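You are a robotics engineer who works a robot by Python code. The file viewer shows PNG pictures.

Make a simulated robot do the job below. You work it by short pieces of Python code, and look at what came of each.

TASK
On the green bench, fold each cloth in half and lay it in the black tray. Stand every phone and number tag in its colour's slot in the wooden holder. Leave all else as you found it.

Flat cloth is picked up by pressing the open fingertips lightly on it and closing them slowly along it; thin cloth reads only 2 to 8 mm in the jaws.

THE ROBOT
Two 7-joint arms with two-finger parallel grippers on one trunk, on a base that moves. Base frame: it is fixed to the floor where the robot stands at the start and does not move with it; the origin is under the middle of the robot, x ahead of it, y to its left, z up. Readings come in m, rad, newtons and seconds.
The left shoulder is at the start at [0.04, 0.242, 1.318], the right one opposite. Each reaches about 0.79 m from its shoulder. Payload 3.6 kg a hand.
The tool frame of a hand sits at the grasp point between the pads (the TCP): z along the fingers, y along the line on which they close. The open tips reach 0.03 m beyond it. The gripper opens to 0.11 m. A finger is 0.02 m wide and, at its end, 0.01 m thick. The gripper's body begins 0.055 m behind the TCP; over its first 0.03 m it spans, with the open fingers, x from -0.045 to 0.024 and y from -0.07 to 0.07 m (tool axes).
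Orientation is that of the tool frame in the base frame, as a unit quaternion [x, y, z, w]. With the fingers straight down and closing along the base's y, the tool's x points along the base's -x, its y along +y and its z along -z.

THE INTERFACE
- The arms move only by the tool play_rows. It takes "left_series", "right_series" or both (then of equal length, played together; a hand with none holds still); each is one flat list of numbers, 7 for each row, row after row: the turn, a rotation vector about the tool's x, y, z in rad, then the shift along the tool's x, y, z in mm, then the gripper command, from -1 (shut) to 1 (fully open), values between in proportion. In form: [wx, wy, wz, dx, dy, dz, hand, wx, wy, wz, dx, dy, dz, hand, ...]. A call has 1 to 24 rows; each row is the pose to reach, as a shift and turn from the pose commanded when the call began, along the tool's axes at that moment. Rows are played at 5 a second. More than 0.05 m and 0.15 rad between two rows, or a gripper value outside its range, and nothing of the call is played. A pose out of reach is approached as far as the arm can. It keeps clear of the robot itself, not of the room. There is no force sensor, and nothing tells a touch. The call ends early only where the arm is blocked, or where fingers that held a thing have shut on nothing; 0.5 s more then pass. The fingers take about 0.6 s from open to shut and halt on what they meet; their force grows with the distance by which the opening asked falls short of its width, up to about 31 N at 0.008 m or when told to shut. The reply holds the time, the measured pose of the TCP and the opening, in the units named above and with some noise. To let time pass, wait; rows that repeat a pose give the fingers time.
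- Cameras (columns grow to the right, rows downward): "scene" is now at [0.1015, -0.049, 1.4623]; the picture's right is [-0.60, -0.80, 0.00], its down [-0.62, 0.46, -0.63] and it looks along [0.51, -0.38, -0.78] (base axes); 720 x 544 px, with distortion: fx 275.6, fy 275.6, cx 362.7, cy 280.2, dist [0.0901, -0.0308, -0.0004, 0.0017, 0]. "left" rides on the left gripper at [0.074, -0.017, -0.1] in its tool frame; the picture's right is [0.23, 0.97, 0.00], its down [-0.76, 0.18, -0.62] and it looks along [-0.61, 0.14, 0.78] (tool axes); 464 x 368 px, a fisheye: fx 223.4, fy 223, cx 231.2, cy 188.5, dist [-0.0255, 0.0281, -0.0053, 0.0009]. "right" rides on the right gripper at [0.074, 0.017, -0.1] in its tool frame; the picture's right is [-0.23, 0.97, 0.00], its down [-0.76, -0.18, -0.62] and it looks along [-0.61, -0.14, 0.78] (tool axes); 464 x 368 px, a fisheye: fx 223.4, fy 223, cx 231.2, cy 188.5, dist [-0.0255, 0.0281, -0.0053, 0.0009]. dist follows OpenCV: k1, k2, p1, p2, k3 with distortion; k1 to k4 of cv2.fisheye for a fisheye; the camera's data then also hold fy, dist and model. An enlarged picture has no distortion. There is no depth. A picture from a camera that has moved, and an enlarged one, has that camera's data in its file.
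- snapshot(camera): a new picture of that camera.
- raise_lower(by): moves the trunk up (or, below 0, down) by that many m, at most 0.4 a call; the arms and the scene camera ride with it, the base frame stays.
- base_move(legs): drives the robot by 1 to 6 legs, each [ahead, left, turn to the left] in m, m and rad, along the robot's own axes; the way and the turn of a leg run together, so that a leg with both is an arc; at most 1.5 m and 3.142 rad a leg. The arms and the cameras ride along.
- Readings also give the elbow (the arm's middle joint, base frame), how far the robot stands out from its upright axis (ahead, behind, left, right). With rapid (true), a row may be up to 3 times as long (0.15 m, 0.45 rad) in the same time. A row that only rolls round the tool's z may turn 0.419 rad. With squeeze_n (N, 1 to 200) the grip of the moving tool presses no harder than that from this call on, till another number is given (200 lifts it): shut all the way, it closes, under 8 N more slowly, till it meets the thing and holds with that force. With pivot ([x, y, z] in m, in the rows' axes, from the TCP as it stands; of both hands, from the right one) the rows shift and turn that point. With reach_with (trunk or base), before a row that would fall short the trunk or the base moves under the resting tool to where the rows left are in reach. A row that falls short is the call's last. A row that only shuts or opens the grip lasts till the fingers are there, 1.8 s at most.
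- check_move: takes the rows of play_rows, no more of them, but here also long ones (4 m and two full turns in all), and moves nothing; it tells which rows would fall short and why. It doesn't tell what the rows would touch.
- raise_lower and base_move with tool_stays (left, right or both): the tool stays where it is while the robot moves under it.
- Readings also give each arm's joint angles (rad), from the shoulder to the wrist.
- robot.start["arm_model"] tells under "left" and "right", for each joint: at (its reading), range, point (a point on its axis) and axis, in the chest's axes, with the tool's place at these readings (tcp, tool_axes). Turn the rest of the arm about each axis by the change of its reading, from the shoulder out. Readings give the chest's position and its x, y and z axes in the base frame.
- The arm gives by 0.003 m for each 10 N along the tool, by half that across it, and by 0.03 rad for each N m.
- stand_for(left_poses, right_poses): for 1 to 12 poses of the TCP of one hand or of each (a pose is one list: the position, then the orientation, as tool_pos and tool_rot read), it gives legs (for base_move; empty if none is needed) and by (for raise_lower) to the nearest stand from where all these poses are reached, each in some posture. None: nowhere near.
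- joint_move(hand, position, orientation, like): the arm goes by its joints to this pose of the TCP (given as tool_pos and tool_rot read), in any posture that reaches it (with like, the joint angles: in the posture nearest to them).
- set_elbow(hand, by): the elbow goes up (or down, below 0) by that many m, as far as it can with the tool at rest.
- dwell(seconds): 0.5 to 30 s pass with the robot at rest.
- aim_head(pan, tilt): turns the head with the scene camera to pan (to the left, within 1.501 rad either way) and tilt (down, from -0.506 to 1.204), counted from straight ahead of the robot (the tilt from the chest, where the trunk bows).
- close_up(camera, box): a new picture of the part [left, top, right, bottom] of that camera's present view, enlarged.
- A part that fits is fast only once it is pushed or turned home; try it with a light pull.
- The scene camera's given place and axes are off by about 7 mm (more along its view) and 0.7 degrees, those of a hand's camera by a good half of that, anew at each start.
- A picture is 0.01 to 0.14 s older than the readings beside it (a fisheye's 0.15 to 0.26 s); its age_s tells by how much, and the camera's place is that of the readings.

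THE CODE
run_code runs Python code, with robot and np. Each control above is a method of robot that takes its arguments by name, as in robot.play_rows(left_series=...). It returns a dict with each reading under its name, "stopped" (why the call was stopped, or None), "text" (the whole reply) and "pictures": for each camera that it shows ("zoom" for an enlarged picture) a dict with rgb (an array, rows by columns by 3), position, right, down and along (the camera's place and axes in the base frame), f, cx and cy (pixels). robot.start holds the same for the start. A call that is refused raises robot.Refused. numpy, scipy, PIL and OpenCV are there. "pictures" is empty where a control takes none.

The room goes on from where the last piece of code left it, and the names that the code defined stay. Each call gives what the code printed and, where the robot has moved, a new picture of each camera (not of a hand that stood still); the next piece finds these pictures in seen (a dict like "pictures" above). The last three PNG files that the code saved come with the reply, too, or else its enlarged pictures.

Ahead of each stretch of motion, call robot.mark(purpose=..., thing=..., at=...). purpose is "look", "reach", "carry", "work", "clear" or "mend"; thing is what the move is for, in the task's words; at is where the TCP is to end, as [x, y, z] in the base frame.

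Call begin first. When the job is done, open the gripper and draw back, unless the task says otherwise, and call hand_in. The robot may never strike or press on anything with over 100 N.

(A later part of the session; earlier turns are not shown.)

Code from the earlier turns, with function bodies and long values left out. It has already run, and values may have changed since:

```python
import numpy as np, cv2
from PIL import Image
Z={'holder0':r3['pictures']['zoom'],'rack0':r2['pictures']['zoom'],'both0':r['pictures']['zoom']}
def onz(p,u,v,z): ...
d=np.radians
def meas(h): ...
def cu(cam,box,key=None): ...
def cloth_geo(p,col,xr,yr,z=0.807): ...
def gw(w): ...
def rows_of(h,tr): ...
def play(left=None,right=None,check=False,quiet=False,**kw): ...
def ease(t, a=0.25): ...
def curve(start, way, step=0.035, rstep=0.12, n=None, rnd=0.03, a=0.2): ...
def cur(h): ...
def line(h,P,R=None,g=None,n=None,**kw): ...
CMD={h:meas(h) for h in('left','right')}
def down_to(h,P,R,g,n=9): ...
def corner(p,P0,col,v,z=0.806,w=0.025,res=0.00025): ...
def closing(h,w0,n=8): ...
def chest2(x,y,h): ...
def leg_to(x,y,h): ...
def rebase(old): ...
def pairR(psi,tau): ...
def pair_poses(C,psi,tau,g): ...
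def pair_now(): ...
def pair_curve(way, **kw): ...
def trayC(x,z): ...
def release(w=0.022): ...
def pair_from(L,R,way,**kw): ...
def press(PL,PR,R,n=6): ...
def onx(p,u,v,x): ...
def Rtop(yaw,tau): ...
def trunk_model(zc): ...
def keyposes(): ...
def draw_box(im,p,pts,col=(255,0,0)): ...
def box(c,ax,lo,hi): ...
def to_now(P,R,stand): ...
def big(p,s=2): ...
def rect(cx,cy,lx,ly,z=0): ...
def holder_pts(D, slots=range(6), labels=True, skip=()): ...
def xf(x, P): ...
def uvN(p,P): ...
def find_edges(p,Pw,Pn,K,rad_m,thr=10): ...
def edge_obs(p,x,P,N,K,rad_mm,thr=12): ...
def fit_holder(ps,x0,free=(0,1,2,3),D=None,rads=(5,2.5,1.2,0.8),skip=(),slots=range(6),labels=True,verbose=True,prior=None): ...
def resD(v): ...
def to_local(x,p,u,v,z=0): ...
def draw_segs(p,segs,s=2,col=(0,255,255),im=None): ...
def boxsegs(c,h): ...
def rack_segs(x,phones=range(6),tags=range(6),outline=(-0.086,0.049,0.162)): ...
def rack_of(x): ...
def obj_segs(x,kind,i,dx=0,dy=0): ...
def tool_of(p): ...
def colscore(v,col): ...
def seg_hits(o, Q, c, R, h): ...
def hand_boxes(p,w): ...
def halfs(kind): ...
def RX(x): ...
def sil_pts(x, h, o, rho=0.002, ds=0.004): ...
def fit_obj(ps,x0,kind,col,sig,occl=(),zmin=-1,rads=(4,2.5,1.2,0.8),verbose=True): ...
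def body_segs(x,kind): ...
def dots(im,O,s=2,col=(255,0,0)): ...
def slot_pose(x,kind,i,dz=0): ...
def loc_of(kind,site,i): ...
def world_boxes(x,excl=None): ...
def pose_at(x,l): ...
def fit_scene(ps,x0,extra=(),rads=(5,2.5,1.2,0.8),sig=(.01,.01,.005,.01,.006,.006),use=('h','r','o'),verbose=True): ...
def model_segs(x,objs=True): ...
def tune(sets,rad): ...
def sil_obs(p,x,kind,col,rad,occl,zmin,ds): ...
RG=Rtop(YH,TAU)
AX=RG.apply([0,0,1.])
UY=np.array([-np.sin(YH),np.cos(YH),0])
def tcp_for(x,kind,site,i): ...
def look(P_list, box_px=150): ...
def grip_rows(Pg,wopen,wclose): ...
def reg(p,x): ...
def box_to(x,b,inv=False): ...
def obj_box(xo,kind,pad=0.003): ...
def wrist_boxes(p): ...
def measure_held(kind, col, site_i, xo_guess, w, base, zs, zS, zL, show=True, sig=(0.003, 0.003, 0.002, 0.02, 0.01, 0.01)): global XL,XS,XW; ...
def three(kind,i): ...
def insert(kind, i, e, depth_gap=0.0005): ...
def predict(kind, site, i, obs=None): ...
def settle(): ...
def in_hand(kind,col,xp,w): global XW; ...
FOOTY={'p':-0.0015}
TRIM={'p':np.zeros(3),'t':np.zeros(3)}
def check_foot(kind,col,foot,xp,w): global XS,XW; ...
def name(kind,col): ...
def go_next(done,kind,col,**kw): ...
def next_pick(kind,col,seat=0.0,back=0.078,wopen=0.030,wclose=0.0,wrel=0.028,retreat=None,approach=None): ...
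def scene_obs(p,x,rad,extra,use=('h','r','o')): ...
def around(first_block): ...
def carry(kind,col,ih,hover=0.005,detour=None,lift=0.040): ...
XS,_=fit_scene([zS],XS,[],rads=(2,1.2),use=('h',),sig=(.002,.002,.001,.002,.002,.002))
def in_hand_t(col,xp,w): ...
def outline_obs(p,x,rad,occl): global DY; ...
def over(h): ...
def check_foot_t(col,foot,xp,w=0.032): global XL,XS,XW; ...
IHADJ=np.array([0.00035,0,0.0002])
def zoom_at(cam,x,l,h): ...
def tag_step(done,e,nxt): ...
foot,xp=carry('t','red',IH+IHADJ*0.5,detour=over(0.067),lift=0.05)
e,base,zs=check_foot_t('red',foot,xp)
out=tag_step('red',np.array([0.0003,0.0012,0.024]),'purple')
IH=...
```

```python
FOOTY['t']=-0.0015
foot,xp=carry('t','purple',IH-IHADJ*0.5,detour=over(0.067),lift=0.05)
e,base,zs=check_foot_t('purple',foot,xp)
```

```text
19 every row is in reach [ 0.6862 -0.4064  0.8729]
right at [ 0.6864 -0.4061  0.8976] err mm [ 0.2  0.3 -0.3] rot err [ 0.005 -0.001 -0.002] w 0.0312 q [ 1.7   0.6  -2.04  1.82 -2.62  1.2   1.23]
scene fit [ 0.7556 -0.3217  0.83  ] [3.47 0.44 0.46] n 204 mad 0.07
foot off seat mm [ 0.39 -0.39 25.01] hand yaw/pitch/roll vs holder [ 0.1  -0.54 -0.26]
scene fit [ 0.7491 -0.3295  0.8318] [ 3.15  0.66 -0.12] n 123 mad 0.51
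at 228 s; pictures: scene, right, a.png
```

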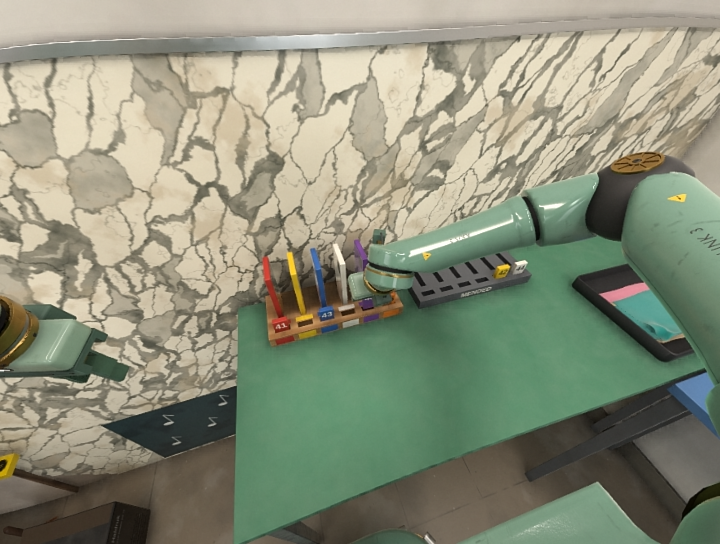

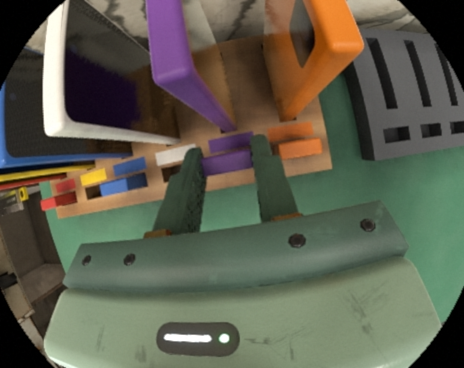

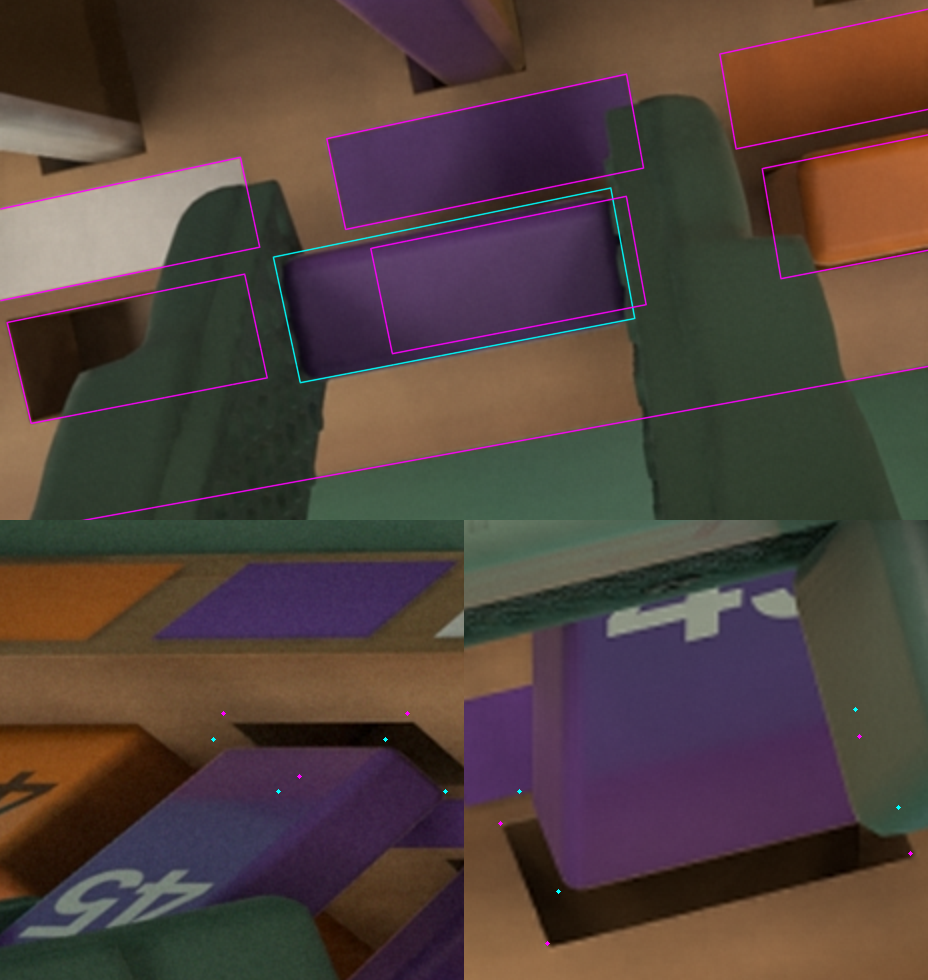

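```python
XL=np.array([0.751,-0.3301,0.8315,d(3.35),d(0.55),d(-0.33)])
out=tag_step('purple',np.array([0.0003,-0.0005,0.025]),'yellow')
if out: X,IH,base,zs=out
```

```text
right at [ 0.6857 -0.4052  0.8873] err mm [-0.2  0.7 -0.6] rot err [ 0.002 -0.003 -0.   ] w 0.0312 q [ 1.69  0.58 -2.07  1.8  -2.63  1.17  1.26]
right at [ 0.6856 -0.4056  0.8725] err mm [-0.3  0.3 -0.4] rot err [ 0.005 -0.001 -0.002] w 0.0312 q [ 1.66  0.57 -2.07  1.78 -2.66  1.15  1.27]
True
right at [ 0.7116 -0.7754  0.8728] err mm [-0.5  0.6 -0.1] rot err [ 0.002 -0.001  0.002] w 0.0312 q [ 1.64  1.21 -2.09  1.33 -1.69  0.57  0.03]
scene fit [ 0.7596 -0.3221  0.8311] [3.39 0.22 0.22] n 460 mad 0.10
foot in tool [-0.0224 -0.0015  0.06  ] top [ 0.0042 -0.0013  0.0142]
at 236 s; pictures: scene, right, a.png
```

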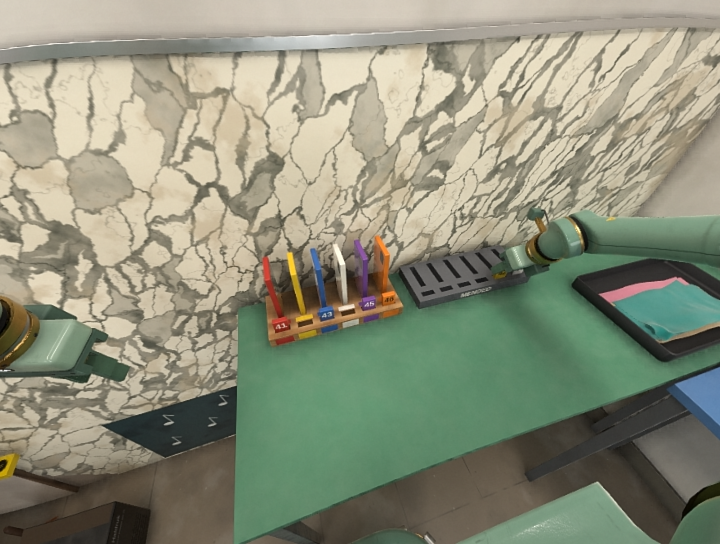

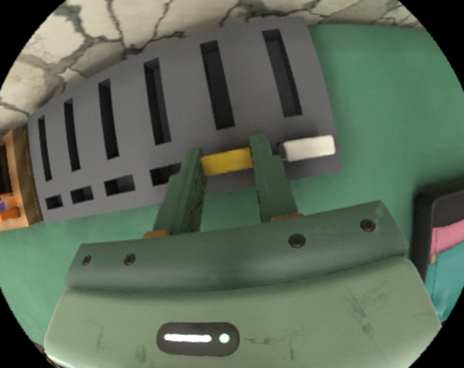

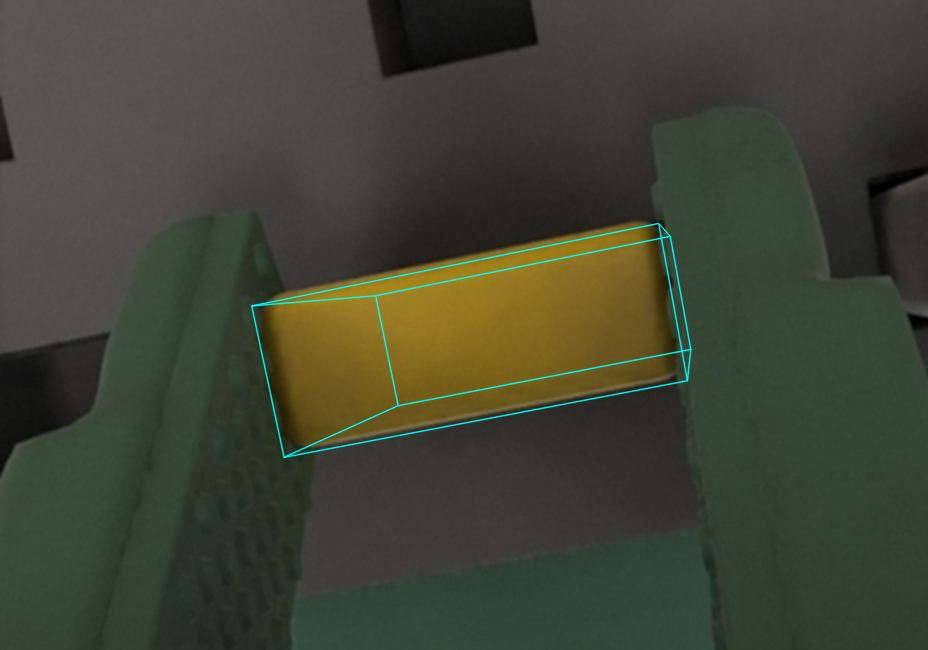

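```python
foot,xp=carry('t','yellow',IH+IHADJ*0.5,detour=over(0.067),lift=0.05)
e,base,zs=check_foot_t('yellow',foot,xp)
```

```text
23 every row is in reach [ 0.6748 -0.2504  0.8729]
right at [ 0.6751 -0.2494  0.8975] err mm [ 0.3  1.  -0.4] rot err [ 0.    -0.001 -0.001] w 0.0312 q [ 1.65  0.13 -1.98  1.53 -2.56  1.34  1.29]
scene fit [ 0.7541 -0.3215  0.8288] [3.44 0.41 0.44] n 152 mad 0.05
foot off seat mm [ 0.32  0.6  24.96] hand yaw/pitch/roll vs holder [ 0.07 -0.39 -0.51]
scene fit [ 0.7508 -0.3299  0.8314] [ 3.36  0.55 -0.33] n 27 mad 0.09
at 242 s; pictures: scene, right, a.png
```

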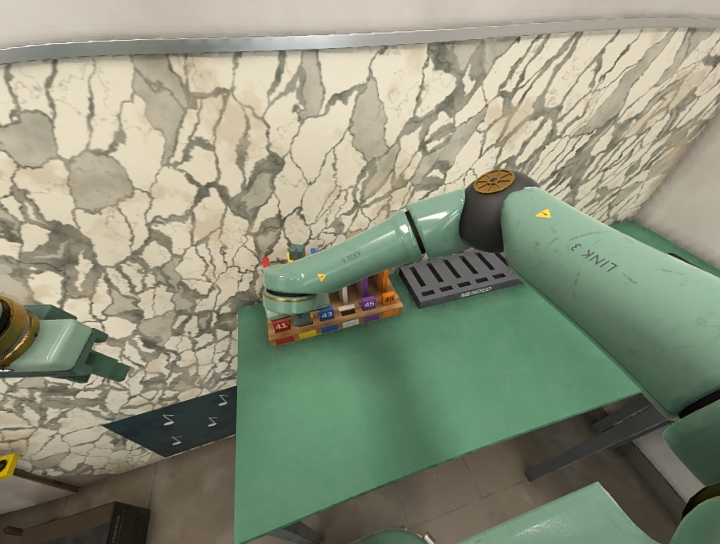

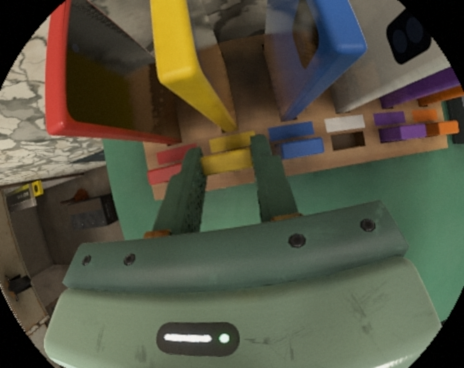

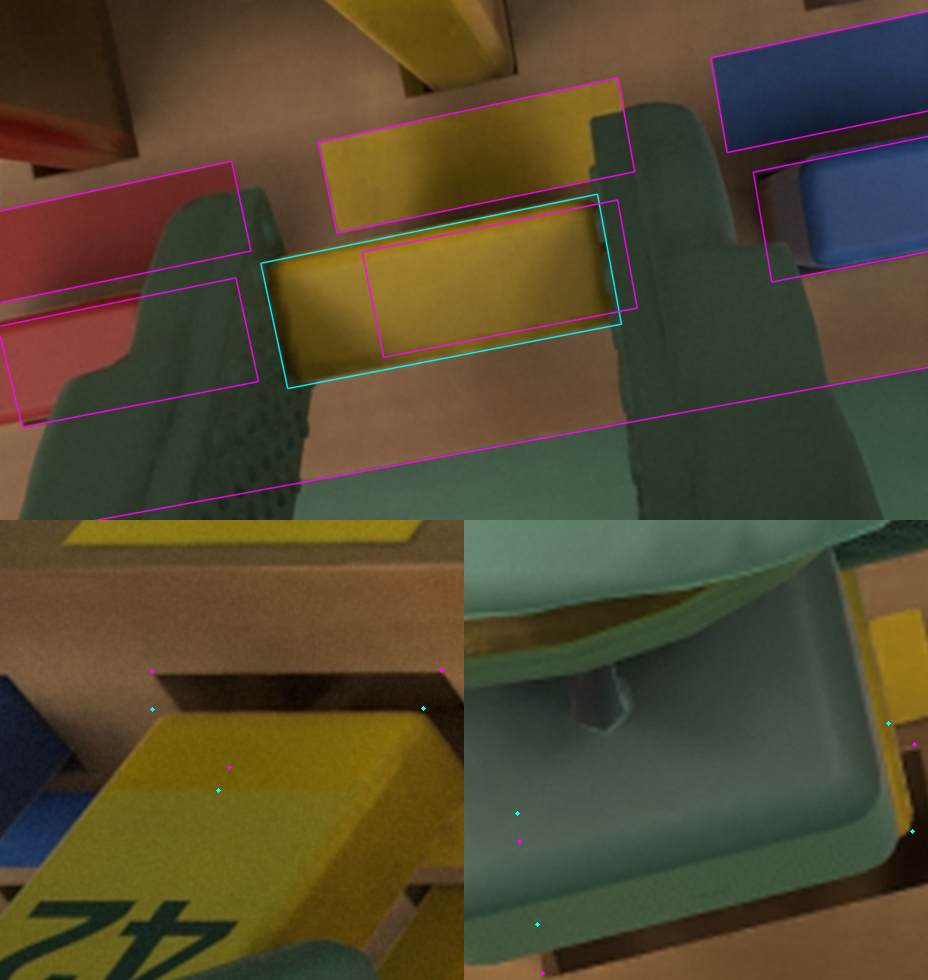

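```python
out=tag_step('yellow',np.array([0.0002,0.0006,0.025]),'white')
if out: X,IH,base,zs=out
```

```text
right at [ 0.6759 -0.2502  0.8876] err mm [ 1.2  0.9 -0.3] rot err [-0.001 -0.    -0.003] w 0.0312 q [ 1.63  0.13 -1.99  1.52 -2.58  1.33  1.3 ]
right at [ 0.675  -0.2499  0.8723] err mm [ 0.3  1.2 -0.6] rot err [ 0.    -0.    -0.001] w 0.0312 q [ 1.6   0.12 -2.    1.49 -2.6   1.31  1.31]
True
right at [ 0.7155 -0.8274  0.873 ] err mm [-0.2  0.7 -0. ] rot err [-0.001 -0.003 -0.001] w 0.0312 q [ 1.55  1.2  -1.99  1.13 -1.41  0.61 -0.35]
scene fit [ 0.7609 -0.3231  0.8309] [3.34 0.27 0.05] n 399 mad 0.10
foot in tool [-0.0222 -0.0008  0.0595] top [ 0.0047 -0.0007  0.0138]
at 251 s; pictures: scene, right, a.png
```

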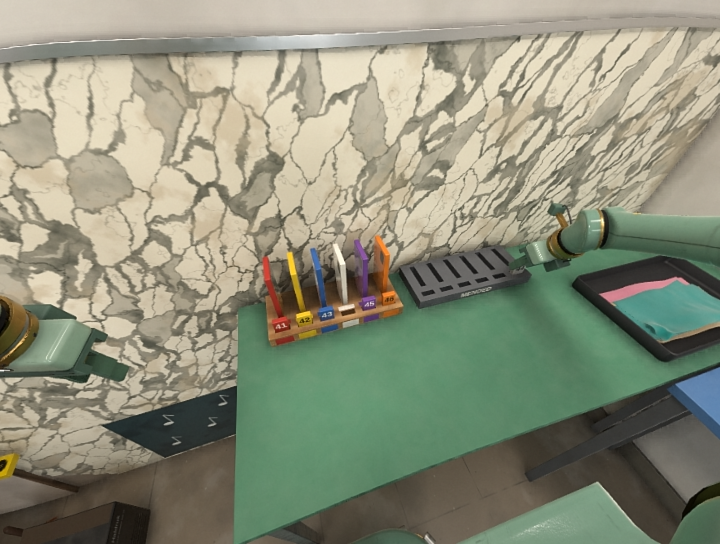

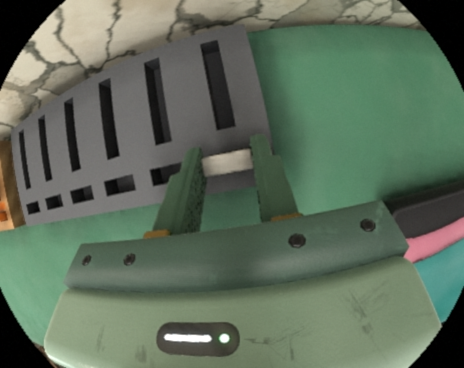

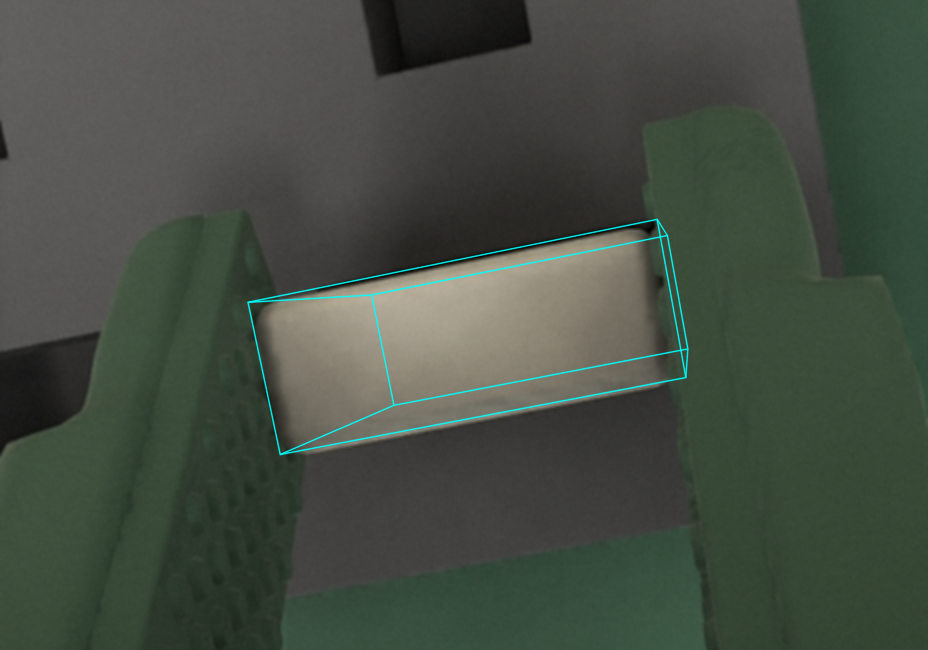

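```python
foot,xp=carry('t','white',IH-IHADJ*0.8,detour=over(0.067),lift=0.05)
e,base,zs=check_foot_t('white',foot,xp)
```

```text
22 every row is in reach [ 0.6829 -0.3544  0.8725]
right at [ 0.6825 -0.3542  0.8967] err mm [-0.4  0.2 -0.8] rot err [0.004 0.002 0.002] w 0.0312 q [ 1.66  0.45 -2.    1.75 -2.62  1.27  1.25]
scene fit [ 0.755  -0.3216  0.8299] [3.44 0.45 0.37] n 156 mad 0.03
foot off seat mm [ 0.23  0.21 24.03] hand yaw/pitch/roll vs holder [ 0.19 -0.29 -0.26]
scene fit [ 0.7508 -0.3301  0.831 ] [ 3.31  0.54 -0.27] n 53 mad 0.32
at 256 s; pictures: scene, right, a.png
```

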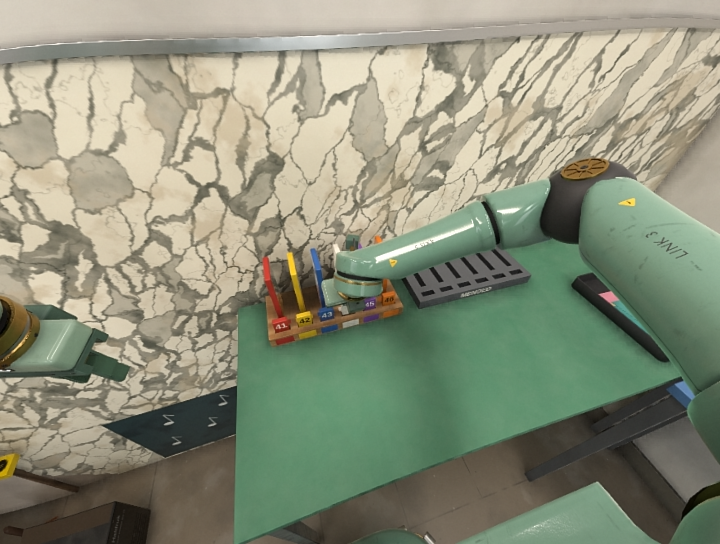

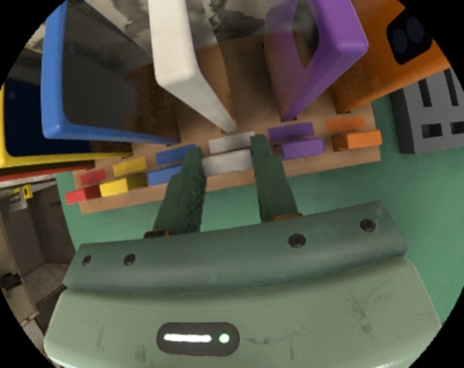

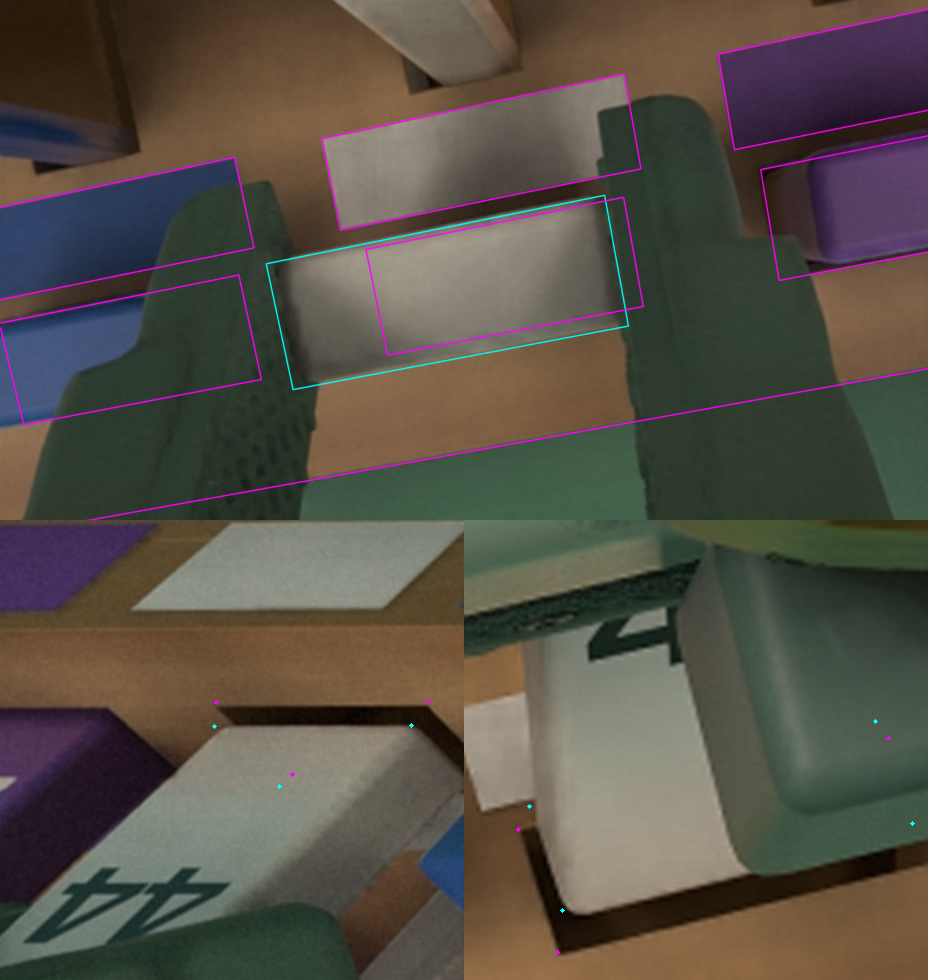

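```python
ok=tag_step('white',np.array([-0.00015,0.0002,0.024]),None)
if ok:
    P0,R0=CMD['right'];E=np.array([0.62,-0.56,1.0])
    tr=[(P0,R0,gw(0.034)),(P0,R0,gw(0.039))]
    tr+=curve(tr[-1],[(P0-AX*0.05,RG,gw(0.039)),(P0-AX*0.10-UY*0.02,RG,gw(0.05)),(E,RG,1.0)],step=0.028,rnd=0.015,a=0.3)
    c=play(right=tr,check=True);print(len(tr),c)
    if c.startswith('every'):
        robot.mark(purpose='clear',thing='white number tag',at=[float(v) for v in E]);r=play(right=tr)
        a=cu('scene',[250,228,410,350]);b=cu('scene',[565,245,720,370]);c=cu('left',[0,110,170,250])
```

```text
right at [ 0.6829 -0.3537  0.8876] err mm [-0.1  0.9 -0.9] rot err [0.004 0.002 0.002] w 0.0312 q [ 1.64  0.44 -2.01  1.73 -2.64  1.26  1.26]
right at [ 0.6827 -0.3542  0.8729] err mm [-0.3  0.4 -0.6] rot err [ 0.002  0.002 -0.   ] w 0.0312 q [ 1.63  0.43 -2.04  1.71 -2.64  1.23  1.29]
True
17 every row is in reach
right at [ 0.6194 -0.5591  0.9992] err mm [-0.6  0.9 -0.8] rot err [0.004 0.002 0.   ] w 0.1092 q [ 2.05  1.22 -2.14  2.24 -2.46  1.25  0.84]
at 262 s; pictures: scene, right, 557_zoom.png, 558_zoom.png, 559_zoom.png
```

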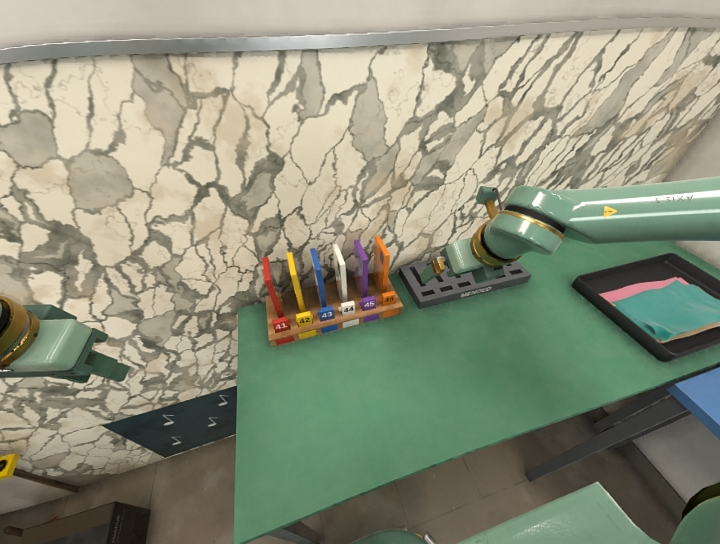

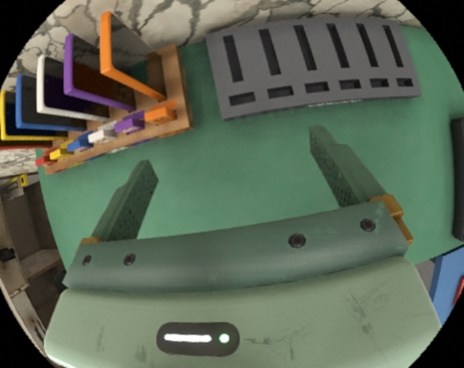

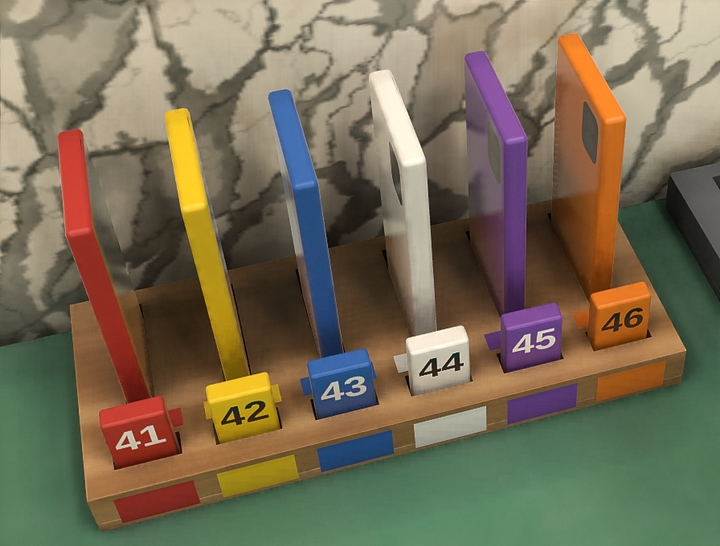

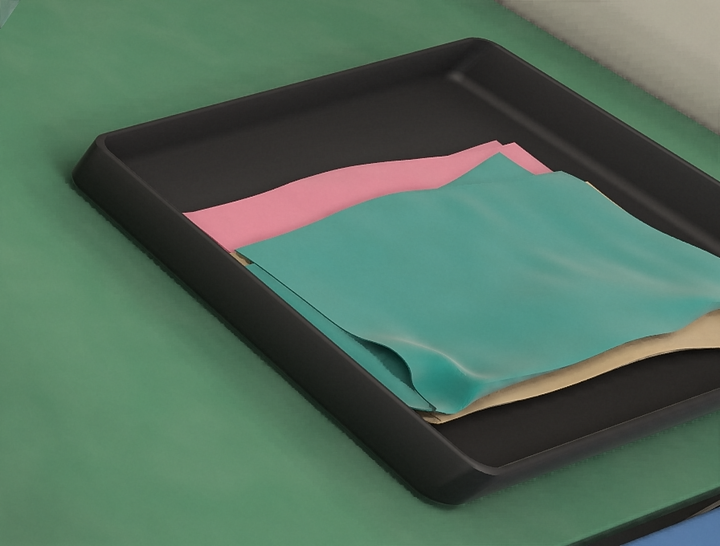

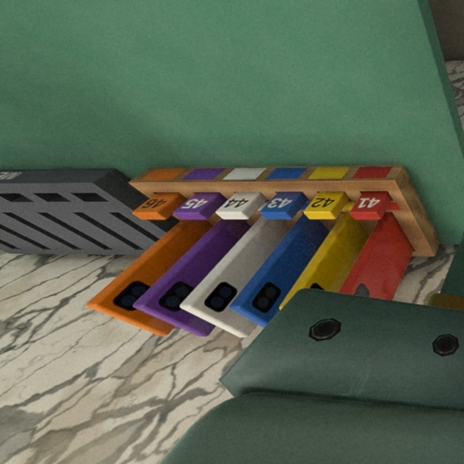

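```python
S=[]
for k in 'pt':
    for j in range(6):
        xo=pose_at(XS,loc_of(k,'hold',j));h=halfs(k);S+=[(xf(xo,u),xf(xo,v)) for u,v in rect(0,0,2*h[0],2*h[1],2*h[2])]
Image.fromarray(draw_segs(a,S)).save('a.png')
tf=Z['trayfinal']
for nm,u1,u2 in(('left',(203,377),(214,346)),('right',(384,153),(421,150))):
    print(nm,'teal corner gap mm %.0f'%(1000*np.linalg.norm(onz(tf,*u1,0.812)-onz(tf,*u2,0.816))))
robot.mark(purpose='clear',thing='left hand',at=[float(v) for v in CMD['left'][0]])
r=play(left=[(CMD['left'][0],CMD['left'][1],1.0)])
```

```text
left teal corner gap mm 23
right teal corner gap mm 30
left at [0.5398 0.0062 1.0202] err mm [-0.4  1.1  0.2] rot err [-0.     0.     0.002] w 0.11 q [ 2.28  1.03 -2.27  2.21 -1.98  1.31 -2.66]
at 263 s; pictures: scene, left, a.png
```

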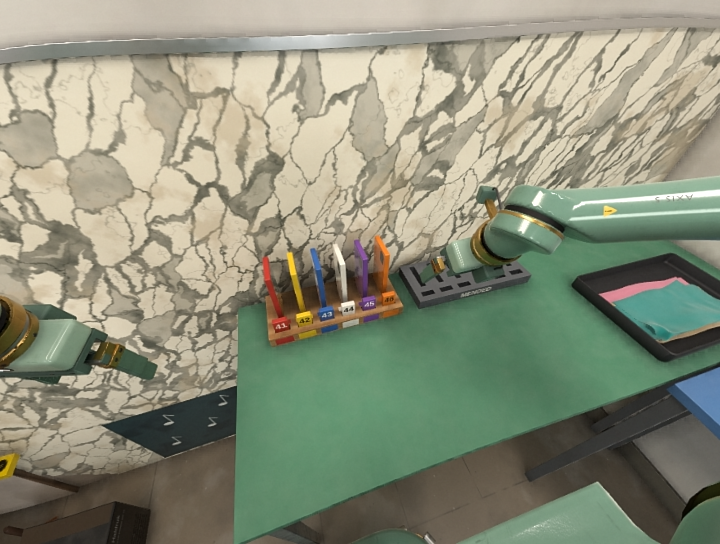

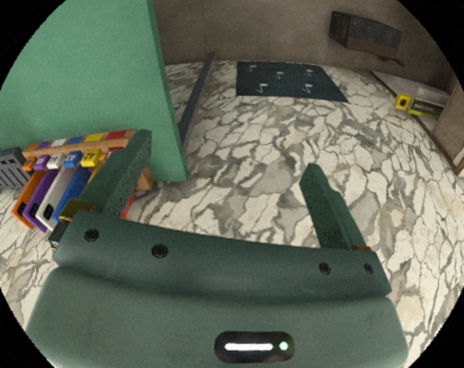

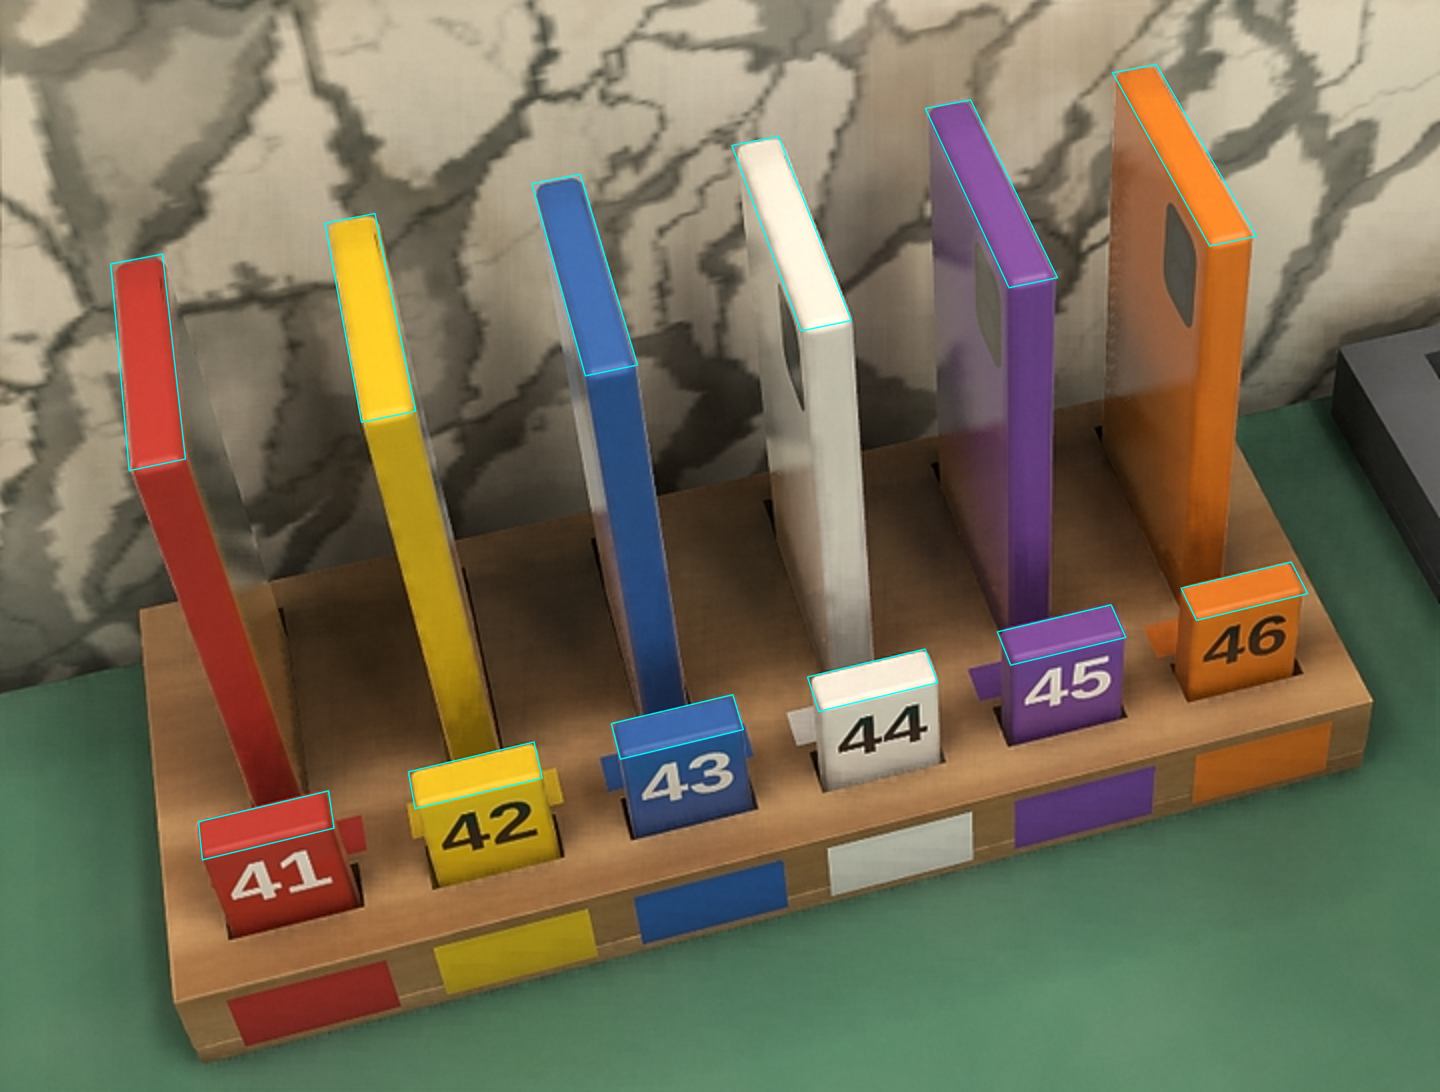

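Request:
hand_in()

```text
Handed in.
```

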